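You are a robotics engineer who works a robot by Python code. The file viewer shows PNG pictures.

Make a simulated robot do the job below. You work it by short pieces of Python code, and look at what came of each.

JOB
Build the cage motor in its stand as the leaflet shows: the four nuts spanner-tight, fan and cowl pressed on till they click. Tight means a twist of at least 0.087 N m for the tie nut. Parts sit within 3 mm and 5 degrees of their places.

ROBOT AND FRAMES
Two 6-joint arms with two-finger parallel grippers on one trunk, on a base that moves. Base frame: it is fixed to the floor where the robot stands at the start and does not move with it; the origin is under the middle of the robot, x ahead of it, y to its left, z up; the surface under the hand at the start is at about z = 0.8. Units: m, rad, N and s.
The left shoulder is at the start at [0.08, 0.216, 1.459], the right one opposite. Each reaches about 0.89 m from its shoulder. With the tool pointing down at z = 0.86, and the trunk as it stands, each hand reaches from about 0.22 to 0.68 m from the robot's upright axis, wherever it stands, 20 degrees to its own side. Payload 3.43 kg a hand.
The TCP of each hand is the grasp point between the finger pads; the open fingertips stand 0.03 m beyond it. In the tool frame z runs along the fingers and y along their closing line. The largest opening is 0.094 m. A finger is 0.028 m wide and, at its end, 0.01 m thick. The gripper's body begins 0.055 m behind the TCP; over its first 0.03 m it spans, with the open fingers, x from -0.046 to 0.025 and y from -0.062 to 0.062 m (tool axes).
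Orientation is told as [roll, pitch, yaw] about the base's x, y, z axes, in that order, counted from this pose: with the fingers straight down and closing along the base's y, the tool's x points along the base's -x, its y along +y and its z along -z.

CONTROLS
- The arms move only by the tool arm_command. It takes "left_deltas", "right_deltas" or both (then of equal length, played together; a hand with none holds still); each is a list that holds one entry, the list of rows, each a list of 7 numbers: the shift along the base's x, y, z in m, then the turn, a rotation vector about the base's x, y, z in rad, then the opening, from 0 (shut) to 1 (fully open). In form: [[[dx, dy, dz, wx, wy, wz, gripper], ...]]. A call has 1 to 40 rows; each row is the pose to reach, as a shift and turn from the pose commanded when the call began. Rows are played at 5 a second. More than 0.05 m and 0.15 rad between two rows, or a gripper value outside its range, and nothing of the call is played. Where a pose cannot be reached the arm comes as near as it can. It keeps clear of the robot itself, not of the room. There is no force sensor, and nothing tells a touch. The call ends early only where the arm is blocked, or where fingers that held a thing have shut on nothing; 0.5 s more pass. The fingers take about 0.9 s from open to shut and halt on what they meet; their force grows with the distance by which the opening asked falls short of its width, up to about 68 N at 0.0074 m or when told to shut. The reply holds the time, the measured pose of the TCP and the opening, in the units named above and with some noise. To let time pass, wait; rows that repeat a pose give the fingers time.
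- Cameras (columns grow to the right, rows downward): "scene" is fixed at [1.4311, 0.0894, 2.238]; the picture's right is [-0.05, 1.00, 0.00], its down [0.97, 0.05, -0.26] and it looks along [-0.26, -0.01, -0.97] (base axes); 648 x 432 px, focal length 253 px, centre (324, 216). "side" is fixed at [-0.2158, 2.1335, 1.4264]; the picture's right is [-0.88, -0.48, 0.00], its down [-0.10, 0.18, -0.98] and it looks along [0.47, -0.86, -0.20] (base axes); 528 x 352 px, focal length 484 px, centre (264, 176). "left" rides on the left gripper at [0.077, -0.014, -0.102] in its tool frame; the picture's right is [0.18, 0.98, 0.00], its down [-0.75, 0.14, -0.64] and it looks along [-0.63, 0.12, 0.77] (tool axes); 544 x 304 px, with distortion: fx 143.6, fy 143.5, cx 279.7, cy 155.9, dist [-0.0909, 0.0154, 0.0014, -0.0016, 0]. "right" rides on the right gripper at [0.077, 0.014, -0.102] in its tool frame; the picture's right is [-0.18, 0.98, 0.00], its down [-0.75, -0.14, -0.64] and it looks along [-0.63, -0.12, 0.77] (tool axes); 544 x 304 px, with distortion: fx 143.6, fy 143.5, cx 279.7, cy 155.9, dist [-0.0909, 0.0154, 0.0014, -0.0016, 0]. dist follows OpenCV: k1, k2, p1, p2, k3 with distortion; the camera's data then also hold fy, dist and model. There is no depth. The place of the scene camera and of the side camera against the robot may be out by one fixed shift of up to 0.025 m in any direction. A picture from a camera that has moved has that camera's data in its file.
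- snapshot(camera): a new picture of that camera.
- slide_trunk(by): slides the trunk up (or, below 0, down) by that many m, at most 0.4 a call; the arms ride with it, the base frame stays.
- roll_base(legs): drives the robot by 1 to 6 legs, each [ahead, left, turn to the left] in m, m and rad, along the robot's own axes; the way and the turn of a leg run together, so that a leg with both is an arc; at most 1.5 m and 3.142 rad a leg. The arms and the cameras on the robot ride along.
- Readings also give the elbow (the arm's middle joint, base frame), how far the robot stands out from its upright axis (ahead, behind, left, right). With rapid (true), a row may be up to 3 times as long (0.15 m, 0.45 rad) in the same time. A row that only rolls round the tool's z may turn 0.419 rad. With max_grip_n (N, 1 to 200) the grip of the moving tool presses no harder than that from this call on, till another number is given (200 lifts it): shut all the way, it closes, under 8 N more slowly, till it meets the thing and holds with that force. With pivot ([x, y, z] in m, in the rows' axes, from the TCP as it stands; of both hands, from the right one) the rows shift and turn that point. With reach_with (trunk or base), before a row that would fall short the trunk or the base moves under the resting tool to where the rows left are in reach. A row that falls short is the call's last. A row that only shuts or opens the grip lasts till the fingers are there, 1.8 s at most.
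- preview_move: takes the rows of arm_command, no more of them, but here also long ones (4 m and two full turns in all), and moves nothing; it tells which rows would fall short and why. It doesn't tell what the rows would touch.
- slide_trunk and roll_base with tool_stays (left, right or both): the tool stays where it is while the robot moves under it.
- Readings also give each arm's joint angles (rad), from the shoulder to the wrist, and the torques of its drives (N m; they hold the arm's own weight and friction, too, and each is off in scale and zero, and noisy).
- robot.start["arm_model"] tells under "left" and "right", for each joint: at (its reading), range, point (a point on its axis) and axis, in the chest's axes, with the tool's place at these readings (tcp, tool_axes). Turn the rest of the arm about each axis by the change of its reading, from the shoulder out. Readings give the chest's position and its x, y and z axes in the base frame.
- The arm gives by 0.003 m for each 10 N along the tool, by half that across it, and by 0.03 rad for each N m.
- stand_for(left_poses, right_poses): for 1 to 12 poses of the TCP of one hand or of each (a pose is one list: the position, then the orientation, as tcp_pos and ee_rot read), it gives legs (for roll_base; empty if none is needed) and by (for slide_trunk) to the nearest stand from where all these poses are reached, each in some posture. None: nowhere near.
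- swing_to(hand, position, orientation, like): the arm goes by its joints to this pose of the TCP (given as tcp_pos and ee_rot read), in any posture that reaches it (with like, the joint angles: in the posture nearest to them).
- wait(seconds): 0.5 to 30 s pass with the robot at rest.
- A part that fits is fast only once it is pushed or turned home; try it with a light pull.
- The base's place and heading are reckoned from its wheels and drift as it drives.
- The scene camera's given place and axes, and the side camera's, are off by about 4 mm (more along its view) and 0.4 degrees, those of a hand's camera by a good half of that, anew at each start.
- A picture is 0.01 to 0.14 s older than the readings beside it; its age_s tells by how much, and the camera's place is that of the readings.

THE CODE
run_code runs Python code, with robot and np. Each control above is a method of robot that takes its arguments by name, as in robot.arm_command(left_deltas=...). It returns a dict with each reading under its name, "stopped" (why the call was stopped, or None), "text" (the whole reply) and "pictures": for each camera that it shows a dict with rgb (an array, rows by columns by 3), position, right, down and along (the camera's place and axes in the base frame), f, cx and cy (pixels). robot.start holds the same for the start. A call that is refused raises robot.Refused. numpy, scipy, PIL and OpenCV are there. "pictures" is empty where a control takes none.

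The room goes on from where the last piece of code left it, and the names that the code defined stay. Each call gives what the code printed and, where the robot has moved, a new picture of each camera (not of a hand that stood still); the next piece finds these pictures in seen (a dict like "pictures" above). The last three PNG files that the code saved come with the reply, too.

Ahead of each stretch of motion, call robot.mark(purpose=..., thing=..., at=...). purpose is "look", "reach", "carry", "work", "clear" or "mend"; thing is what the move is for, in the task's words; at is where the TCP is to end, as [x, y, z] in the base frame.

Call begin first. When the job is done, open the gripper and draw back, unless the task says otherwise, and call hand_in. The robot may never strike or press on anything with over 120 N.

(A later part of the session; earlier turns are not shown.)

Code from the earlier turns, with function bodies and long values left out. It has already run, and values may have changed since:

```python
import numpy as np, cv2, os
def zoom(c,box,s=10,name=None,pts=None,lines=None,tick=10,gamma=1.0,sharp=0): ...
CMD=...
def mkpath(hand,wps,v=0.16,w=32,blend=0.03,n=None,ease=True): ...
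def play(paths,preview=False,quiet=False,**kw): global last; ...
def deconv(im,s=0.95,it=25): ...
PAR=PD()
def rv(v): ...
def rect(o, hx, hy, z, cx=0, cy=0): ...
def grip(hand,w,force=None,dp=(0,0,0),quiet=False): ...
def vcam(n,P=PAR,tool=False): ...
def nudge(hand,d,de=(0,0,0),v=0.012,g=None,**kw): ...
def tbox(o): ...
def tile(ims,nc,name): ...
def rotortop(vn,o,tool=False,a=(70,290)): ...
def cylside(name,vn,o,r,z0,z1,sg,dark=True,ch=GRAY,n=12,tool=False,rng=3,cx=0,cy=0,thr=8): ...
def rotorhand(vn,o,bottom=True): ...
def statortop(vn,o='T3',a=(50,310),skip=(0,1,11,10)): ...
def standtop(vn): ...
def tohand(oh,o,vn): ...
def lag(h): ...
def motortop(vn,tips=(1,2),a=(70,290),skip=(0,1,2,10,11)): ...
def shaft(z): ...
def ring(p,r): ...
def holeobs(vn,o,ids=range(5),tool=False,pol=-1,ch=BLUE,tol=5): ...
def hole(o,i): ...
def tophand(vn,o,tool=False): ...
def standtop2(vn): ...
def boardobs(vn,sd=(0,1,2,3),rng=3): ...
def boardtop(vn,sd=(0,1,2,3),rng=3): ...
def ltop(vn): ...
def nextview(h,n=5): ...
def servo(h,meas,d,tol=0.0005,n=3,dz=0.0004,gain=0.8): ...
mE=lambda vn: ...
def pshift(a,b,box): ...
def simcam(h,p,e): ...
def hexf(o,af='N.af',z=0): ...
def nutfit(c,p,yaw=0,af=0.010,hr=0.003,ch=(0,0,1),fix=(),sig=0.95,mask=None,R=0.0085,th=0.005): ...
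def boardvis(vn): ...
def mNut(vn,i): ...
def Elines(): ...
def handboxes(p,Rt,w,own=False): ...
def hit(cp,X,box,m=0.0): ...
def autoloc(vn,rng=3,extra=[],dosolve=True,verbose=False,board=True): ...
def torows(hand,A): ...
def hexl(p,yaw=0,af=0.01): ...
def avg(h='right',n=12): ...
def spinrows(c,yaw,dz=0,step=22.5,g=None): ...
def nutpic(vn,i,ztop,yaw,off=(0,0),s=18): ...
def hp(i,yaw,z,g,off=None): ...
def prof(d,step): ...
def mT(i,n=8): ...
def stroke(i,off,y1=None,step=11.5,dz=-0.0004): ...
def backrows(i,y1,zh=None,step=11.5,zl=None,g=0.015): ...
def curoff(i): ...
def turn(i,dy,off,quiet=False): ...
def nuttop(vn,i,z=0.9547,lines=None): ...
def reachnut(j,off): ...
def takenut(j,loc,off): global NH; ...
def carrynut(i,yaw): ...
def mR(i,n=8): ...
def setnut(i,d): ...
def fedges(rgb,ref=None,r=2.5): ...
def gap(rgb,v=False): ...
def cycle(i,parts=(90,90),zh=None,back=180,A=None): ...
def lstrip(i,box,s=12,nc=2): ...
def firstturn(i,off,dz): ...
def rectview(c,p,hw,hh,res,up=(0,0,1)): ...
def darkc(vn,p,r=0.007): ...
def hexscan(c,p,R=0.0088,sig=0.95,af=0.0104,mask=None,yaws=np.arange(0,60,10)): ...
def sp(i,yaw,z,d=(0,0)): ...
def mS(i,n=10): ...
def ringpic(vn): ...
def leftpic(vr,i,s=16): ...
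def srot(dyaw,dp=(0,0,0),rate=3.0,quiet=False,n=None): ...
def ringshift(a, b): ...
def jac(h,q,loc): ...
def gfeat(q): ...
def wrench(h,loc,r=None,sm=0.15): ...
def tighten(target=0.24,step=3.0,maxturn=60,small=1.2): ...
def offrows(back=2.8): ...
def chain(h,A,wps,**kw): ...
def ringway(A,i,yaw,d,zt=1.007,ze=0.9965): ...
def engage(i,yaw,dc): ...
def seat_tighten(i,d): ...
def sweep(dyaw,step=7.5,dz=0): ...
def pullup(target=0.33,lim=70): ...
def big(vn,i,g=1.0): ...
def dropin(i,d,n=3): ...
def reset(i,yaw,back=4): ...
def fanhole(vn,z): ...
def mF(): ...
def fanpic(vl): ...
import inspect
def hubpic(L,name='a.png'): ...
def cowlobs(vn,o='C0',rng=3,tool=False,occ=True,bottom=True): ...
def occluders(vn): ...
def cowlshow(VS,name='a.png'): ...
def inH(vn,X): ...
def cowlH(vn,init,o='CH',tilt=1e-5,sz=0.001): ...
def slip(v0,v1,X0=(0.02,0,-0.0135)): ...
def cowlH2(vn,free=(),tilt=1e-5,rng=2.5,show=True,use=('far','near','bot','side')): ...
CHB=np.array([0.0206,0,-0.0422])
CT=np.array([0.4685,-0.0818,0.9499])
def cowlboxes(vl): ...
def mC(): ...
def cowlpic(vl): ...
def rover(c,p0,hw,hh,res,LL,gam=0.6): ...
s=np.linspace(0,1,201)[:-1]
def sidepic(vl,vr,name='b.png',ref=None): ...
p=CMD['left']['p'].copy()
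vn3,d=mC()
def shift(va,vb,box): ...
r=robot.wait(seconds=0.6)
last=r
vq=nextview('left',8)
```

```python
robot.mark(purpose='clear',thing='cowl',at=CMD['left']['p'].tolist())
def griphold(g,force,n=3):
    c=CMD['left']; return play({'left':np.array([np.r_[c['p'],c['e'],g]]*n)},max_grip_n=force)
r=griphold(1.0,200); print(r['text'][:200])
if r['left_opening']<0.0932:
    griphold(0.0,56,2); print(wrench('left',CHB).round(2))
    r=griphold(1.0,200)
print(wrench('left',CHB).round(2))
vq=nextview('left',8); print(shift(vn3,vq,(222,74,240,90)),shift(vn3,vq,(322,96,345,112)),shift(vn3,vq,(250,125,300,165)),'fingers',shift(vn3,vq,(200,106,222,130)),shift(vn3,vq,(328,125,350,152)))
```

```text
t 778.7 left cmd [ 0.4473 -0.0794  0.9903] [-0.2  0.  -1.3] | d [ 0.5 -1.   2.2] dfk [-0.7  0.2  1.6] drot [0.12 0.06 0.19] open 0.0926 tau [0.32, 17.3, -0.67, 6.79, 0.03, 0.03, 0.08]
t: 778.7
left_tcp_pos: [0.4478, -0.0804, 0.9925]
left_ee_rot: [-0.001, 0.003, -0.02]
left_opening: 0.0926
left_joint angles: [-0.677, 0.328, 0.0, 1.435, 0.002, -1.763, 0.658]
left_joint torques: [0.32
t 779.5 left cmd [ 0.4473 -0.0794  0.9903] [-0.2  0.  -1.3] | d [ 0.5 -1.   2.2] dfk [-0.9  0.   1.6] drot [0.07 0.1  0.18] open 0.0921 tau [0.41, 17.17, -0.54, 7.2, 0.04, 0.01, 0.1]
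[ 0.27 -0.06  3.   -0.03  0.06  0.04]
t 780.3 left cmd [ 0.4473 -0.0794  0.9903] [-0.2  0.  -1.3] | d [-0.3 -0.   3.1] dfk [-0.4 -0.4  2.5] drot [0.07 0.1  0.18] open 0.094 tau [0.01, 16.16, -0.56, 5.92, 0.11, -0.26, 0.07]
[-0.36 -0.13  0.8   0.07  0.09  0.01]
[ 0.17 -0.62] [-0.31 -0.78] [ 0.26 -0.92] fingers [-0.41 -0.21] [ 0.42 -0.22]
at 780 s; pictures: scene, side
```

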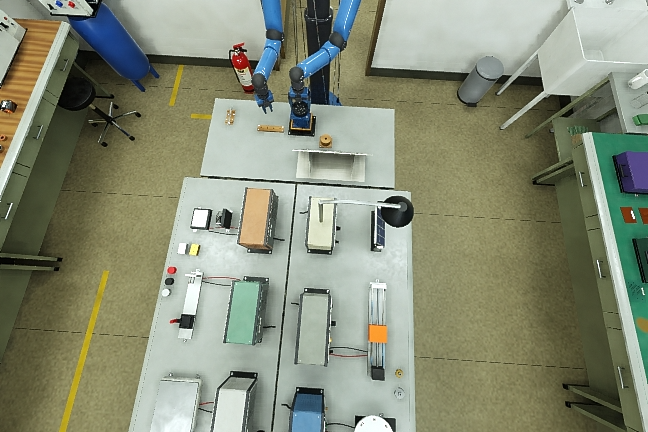

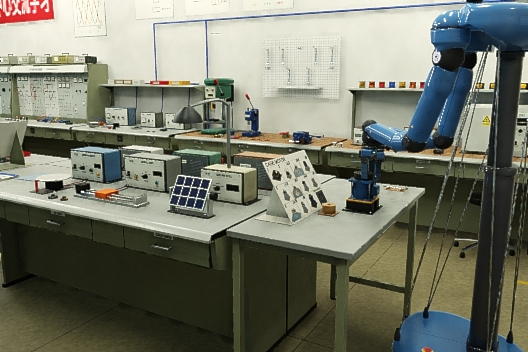

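```python
p=CMD['left']['p']
A=mkpath('left',[(p+[-0.005,0,0.004],None,0.094),(p+[-0.012,0,0.030],None,0.094)],v=0.04,blend=0.004)[:-1]
A=chain('left',A,[((0.425,-0.07,1.045),(0,0,-1.3),0.094),((0.385,0.16,1.04),(0,0,-5),0.094)],v=0.15)
B=mkpath('right',[((0.385,-0.315,0.985),(0,0,27),0.094)],n=len(A))
robot.mark(purpose='clear',thing='cowl',at=[0.385,0.16,1.04])
r=play({'left':A,'right':B},preview=True); print(A[:10].round(4))
```

```text
18 left hand would fall short: row 13, 14, 15, 16, 17, 18 (row 13: joint 5 at its end (1 is at the shoulder); short by 0.01 m and 0.0 rad; no clear posture reaches the last pose from here; it does with the base 0.1 m ahead and 0.0 to the left; it does with the tool turned by [-0.262, 0.017, 0.0] rad about the base axes; with reach_with the robot looks for a place from which the rows are in reach)
[[ 0.4462 -0.0794  0.9912 -0.2     0.     -1.3     1.    ]
 [ 0.443  -0.0794  0.9941 -0.2     0.     -1.3     1.    ]
 [ 0.4406 -0.0794  1.0005 -0.2     0.     -1.3     1.    ]
 [ 0.4386 -0.0794  1.0079 -0.2     0.     -1.3     1.    ]
 [ 0.4368 -0.0794  1.0147 -0.2     0.     -1.3     1.    ]
 [ 0.4357 -0.0794  1.0189 -0.2     0.     -1.3     1.    ]
 [ 0.4338 -0.0775  1.0233 -0.166   0.     -1.3044  1.    ]
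 [ 0.4285 -0.0709  1.0352 -0.075   0.     -1.3424  1.    ]
 [ 0.4222 -0.0522  1.0438 -0.0061  0.     -1.5905  1.    ]
 [ 0.4172 -0.0251  1.044  -0.      0.     -2.0227  1.    ]]
at 780 s; pictures: scene, side
```

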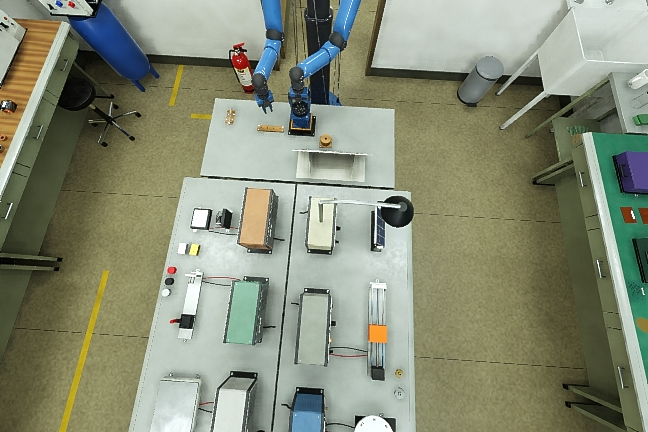

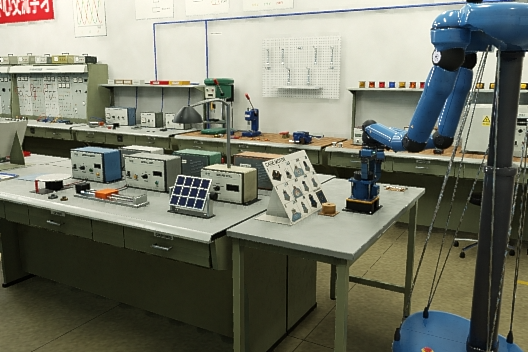

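```python
A=mkpath('left',[(p+[-0.005,0,0.004],None,0.094),(p+[-0.012,0,0.030],None,0.094)],v=0.04,blend=0.004)[:-2]
A=chain('left',A,[((0.432,-0.076,1.04),(0,0,-1.3),0.094),((0.435,0.05,1.032),(0,0,-3),0.094),((0.425,0.18,0.985),(0,0,-5),0.094)],v=0.15)
B=mkpath('right',[((0.41,-0.32,0.975),(0,0,27),0.094)],n=len(A))
r=play({'left':A,'right':B},preview=True); print(A[:12,:3].round(4))
if 'short' not in r['text']:
    robot.mark(purpose='clear',thing='cowl',at=[0.425,0.18,0.985])
    play({'left':A,'right':B})
    cb=[(CT,rv([0,0,a]),np.array([-.046,-.012,0]),np.array([.046,.012,.03])) for a in np.arange(6)*np.pi/6]
    vl=nextview('left',16); vr=nextview('right',16); ims=[]
    LL=[ring(CT,0.0471),ring(CT+[0,0,.0295],0.0471),rect('E1','E.hs','E.hs',0)(PAR,s)]
    for v_ in (vl,vr):
        autoloc(v_,extra=cb); c=vcam(v_); c['rgb']=deconv(c['rgb'],it=10)
        ims+=[rover(c,CT+[0,0,-.05],0.11,0.11,0.00033,L,0.7) for L in ([],LL)]
    tile(ims,2,'a.png')
```

```text
18 every row is in reach
[[ 0.4462 -0.0794  0.9912]
 [ 0.443  -0.0794  0.9941]
 [ 0.4406 -0.0794  1.0005]
 [ 0.4386 -0.0794  1.0079]
 [ 0.4368 -0.0794  1.0147]
 [ 0.4359 -0.0783  1.0194]
 [ 0.4337 -0.0733  1.0313]
 [ 0.4326 -0.0545  1.0381]
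 [ 0.4332 -0.0269  1.0369]
 [ 0.4338  0.0012  1.0351]
 [ 0.4345  0.0292  1.0332]
 [ 0.4342  0.0567  1.0287]]
t 784.4 left cmd [0.425 0.18  0.985] [ 0.  0. -5.] | d [-0.3  0.6  0.4] dfk [0.2 0.5 0.9] drot [0.01 0.11 0.01] open 0.094 tau [-0.42, 9.65, -0.49, 6.12, -0.03, -0.27, 0.12]
t 784.4 right cmd [ 0.41  -0.32   0.975] [ 0.  0. 27.] | d [-0.8  0.2  2.8] dfk [0.1 1.  2.8] drot [-0.01 -0.01 -0.19] open 0.0937 tau [-0.36, 7.1, -0.2, 6.95, -0.03, -0.21, 0.06]
at 784 s; pictures: scene, right, left, side, a.png
```

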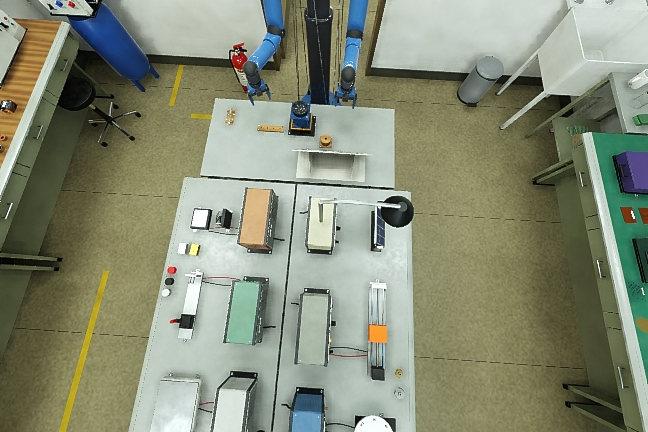

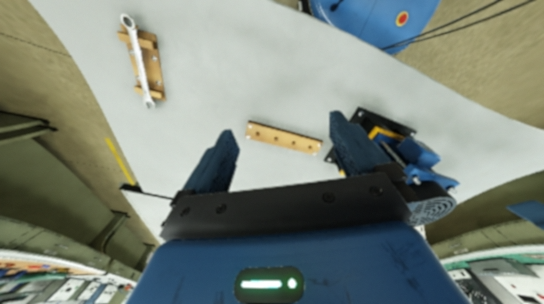

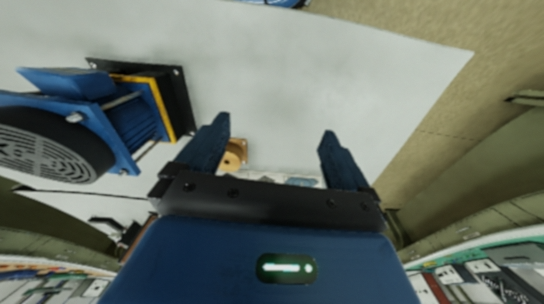

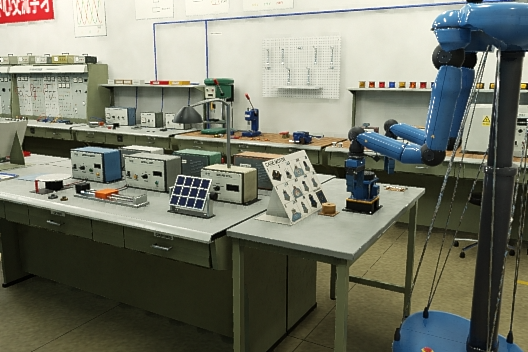

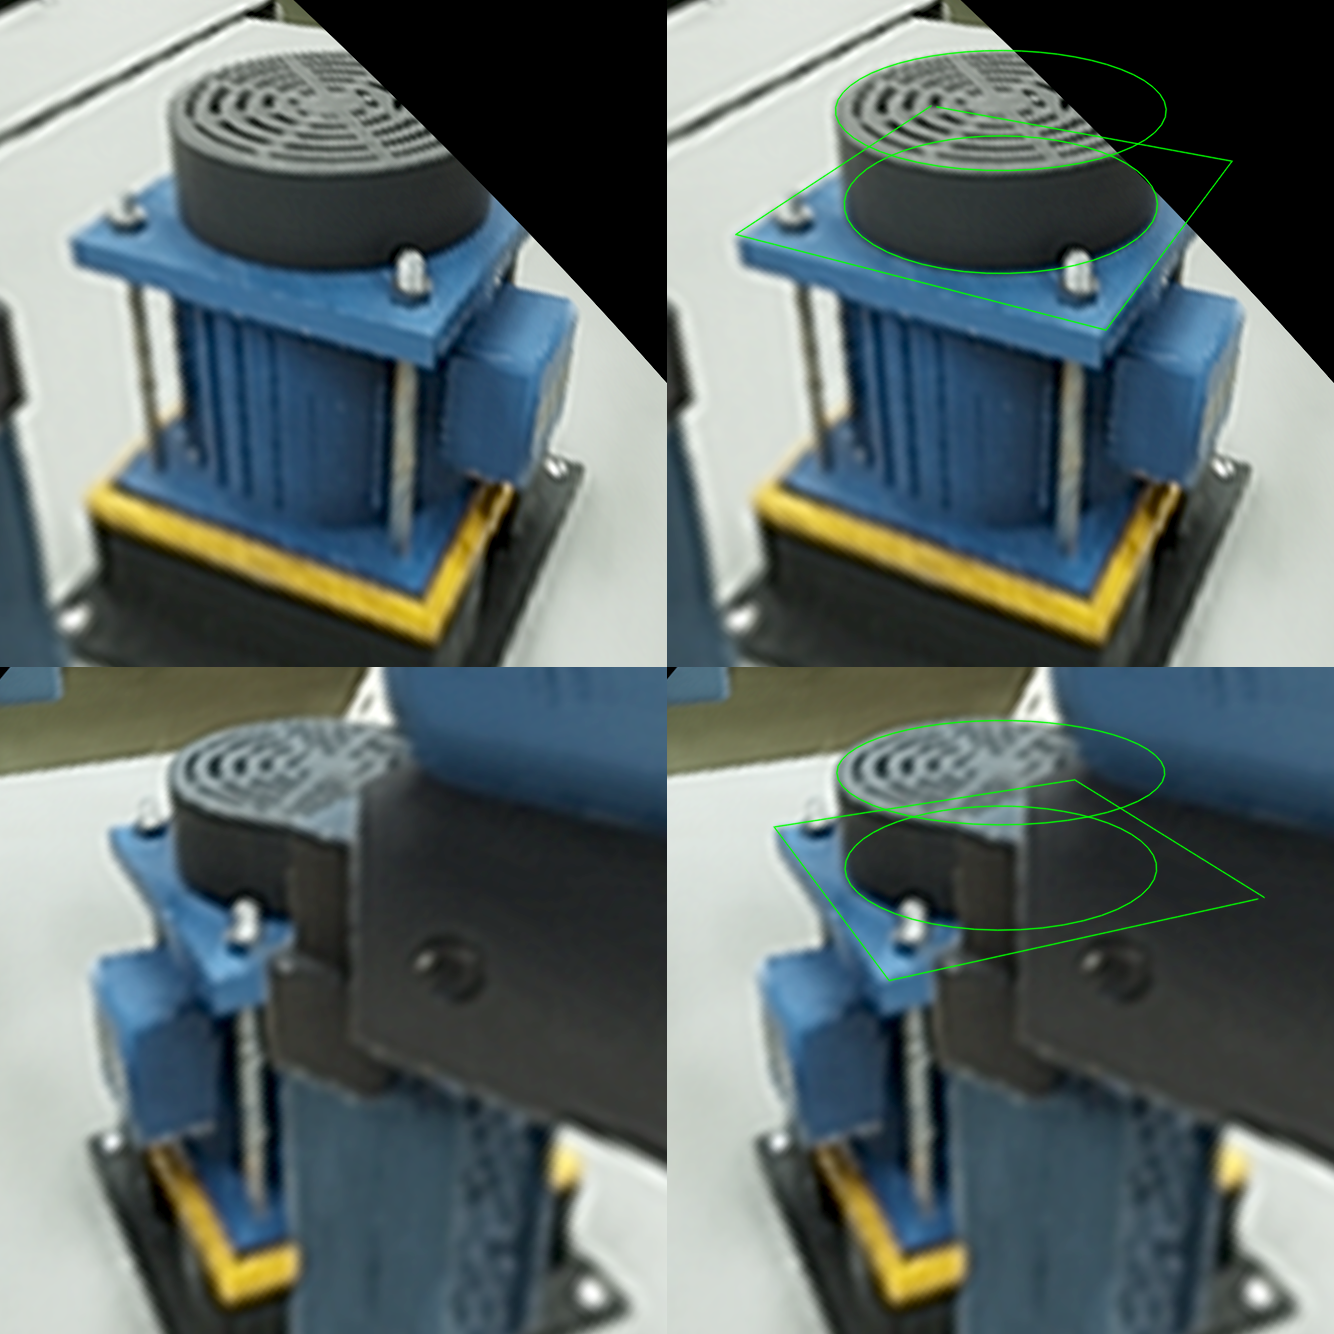

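```python
ims=[]
for cam,box,sc in (('scene',(190,80,410,195),4),('side',(230,135,450,250),4)):
    now=np.mean([robot.snapshot(camera=cam)['pictures'][cam]['rgb'] for _ in range(4)],0).astype(np.uint8)
    ims+=[zoom(robot.start['pictures'][cam],box,sc,tick=0),zoom({'rgb':now},box,sc,tick=0)]
tile(ims,2,'a.png')
```

```text
at 784 s; pictures: a.png
```

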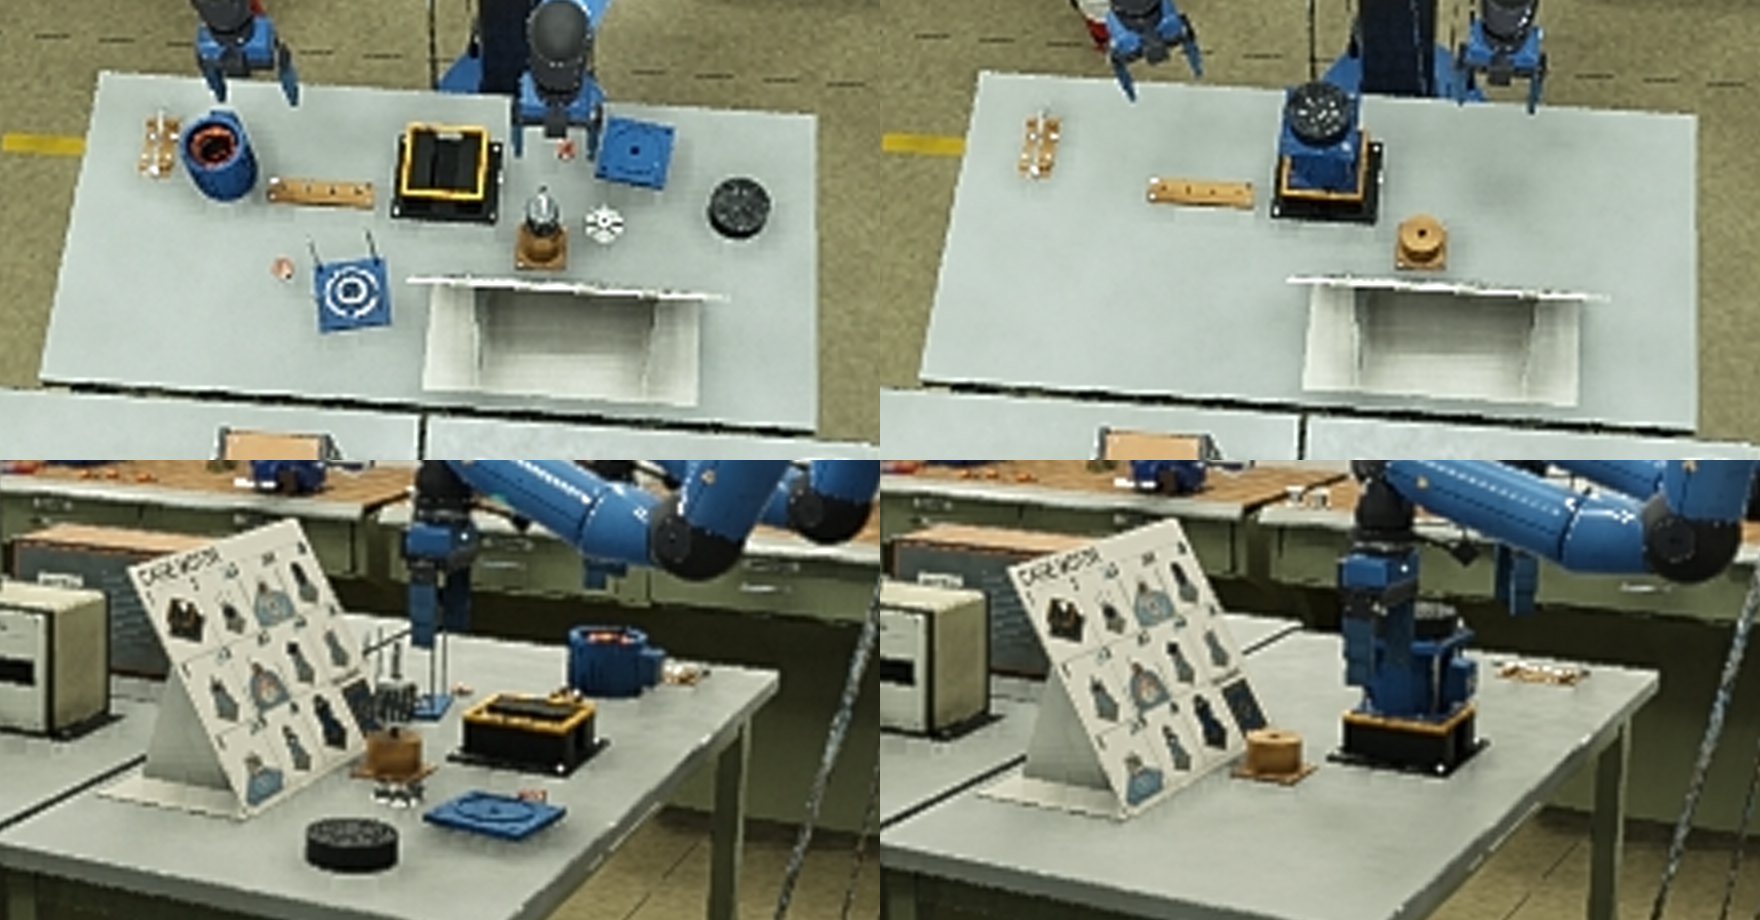

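Request:
hand_in()

```text
Handed in.
```

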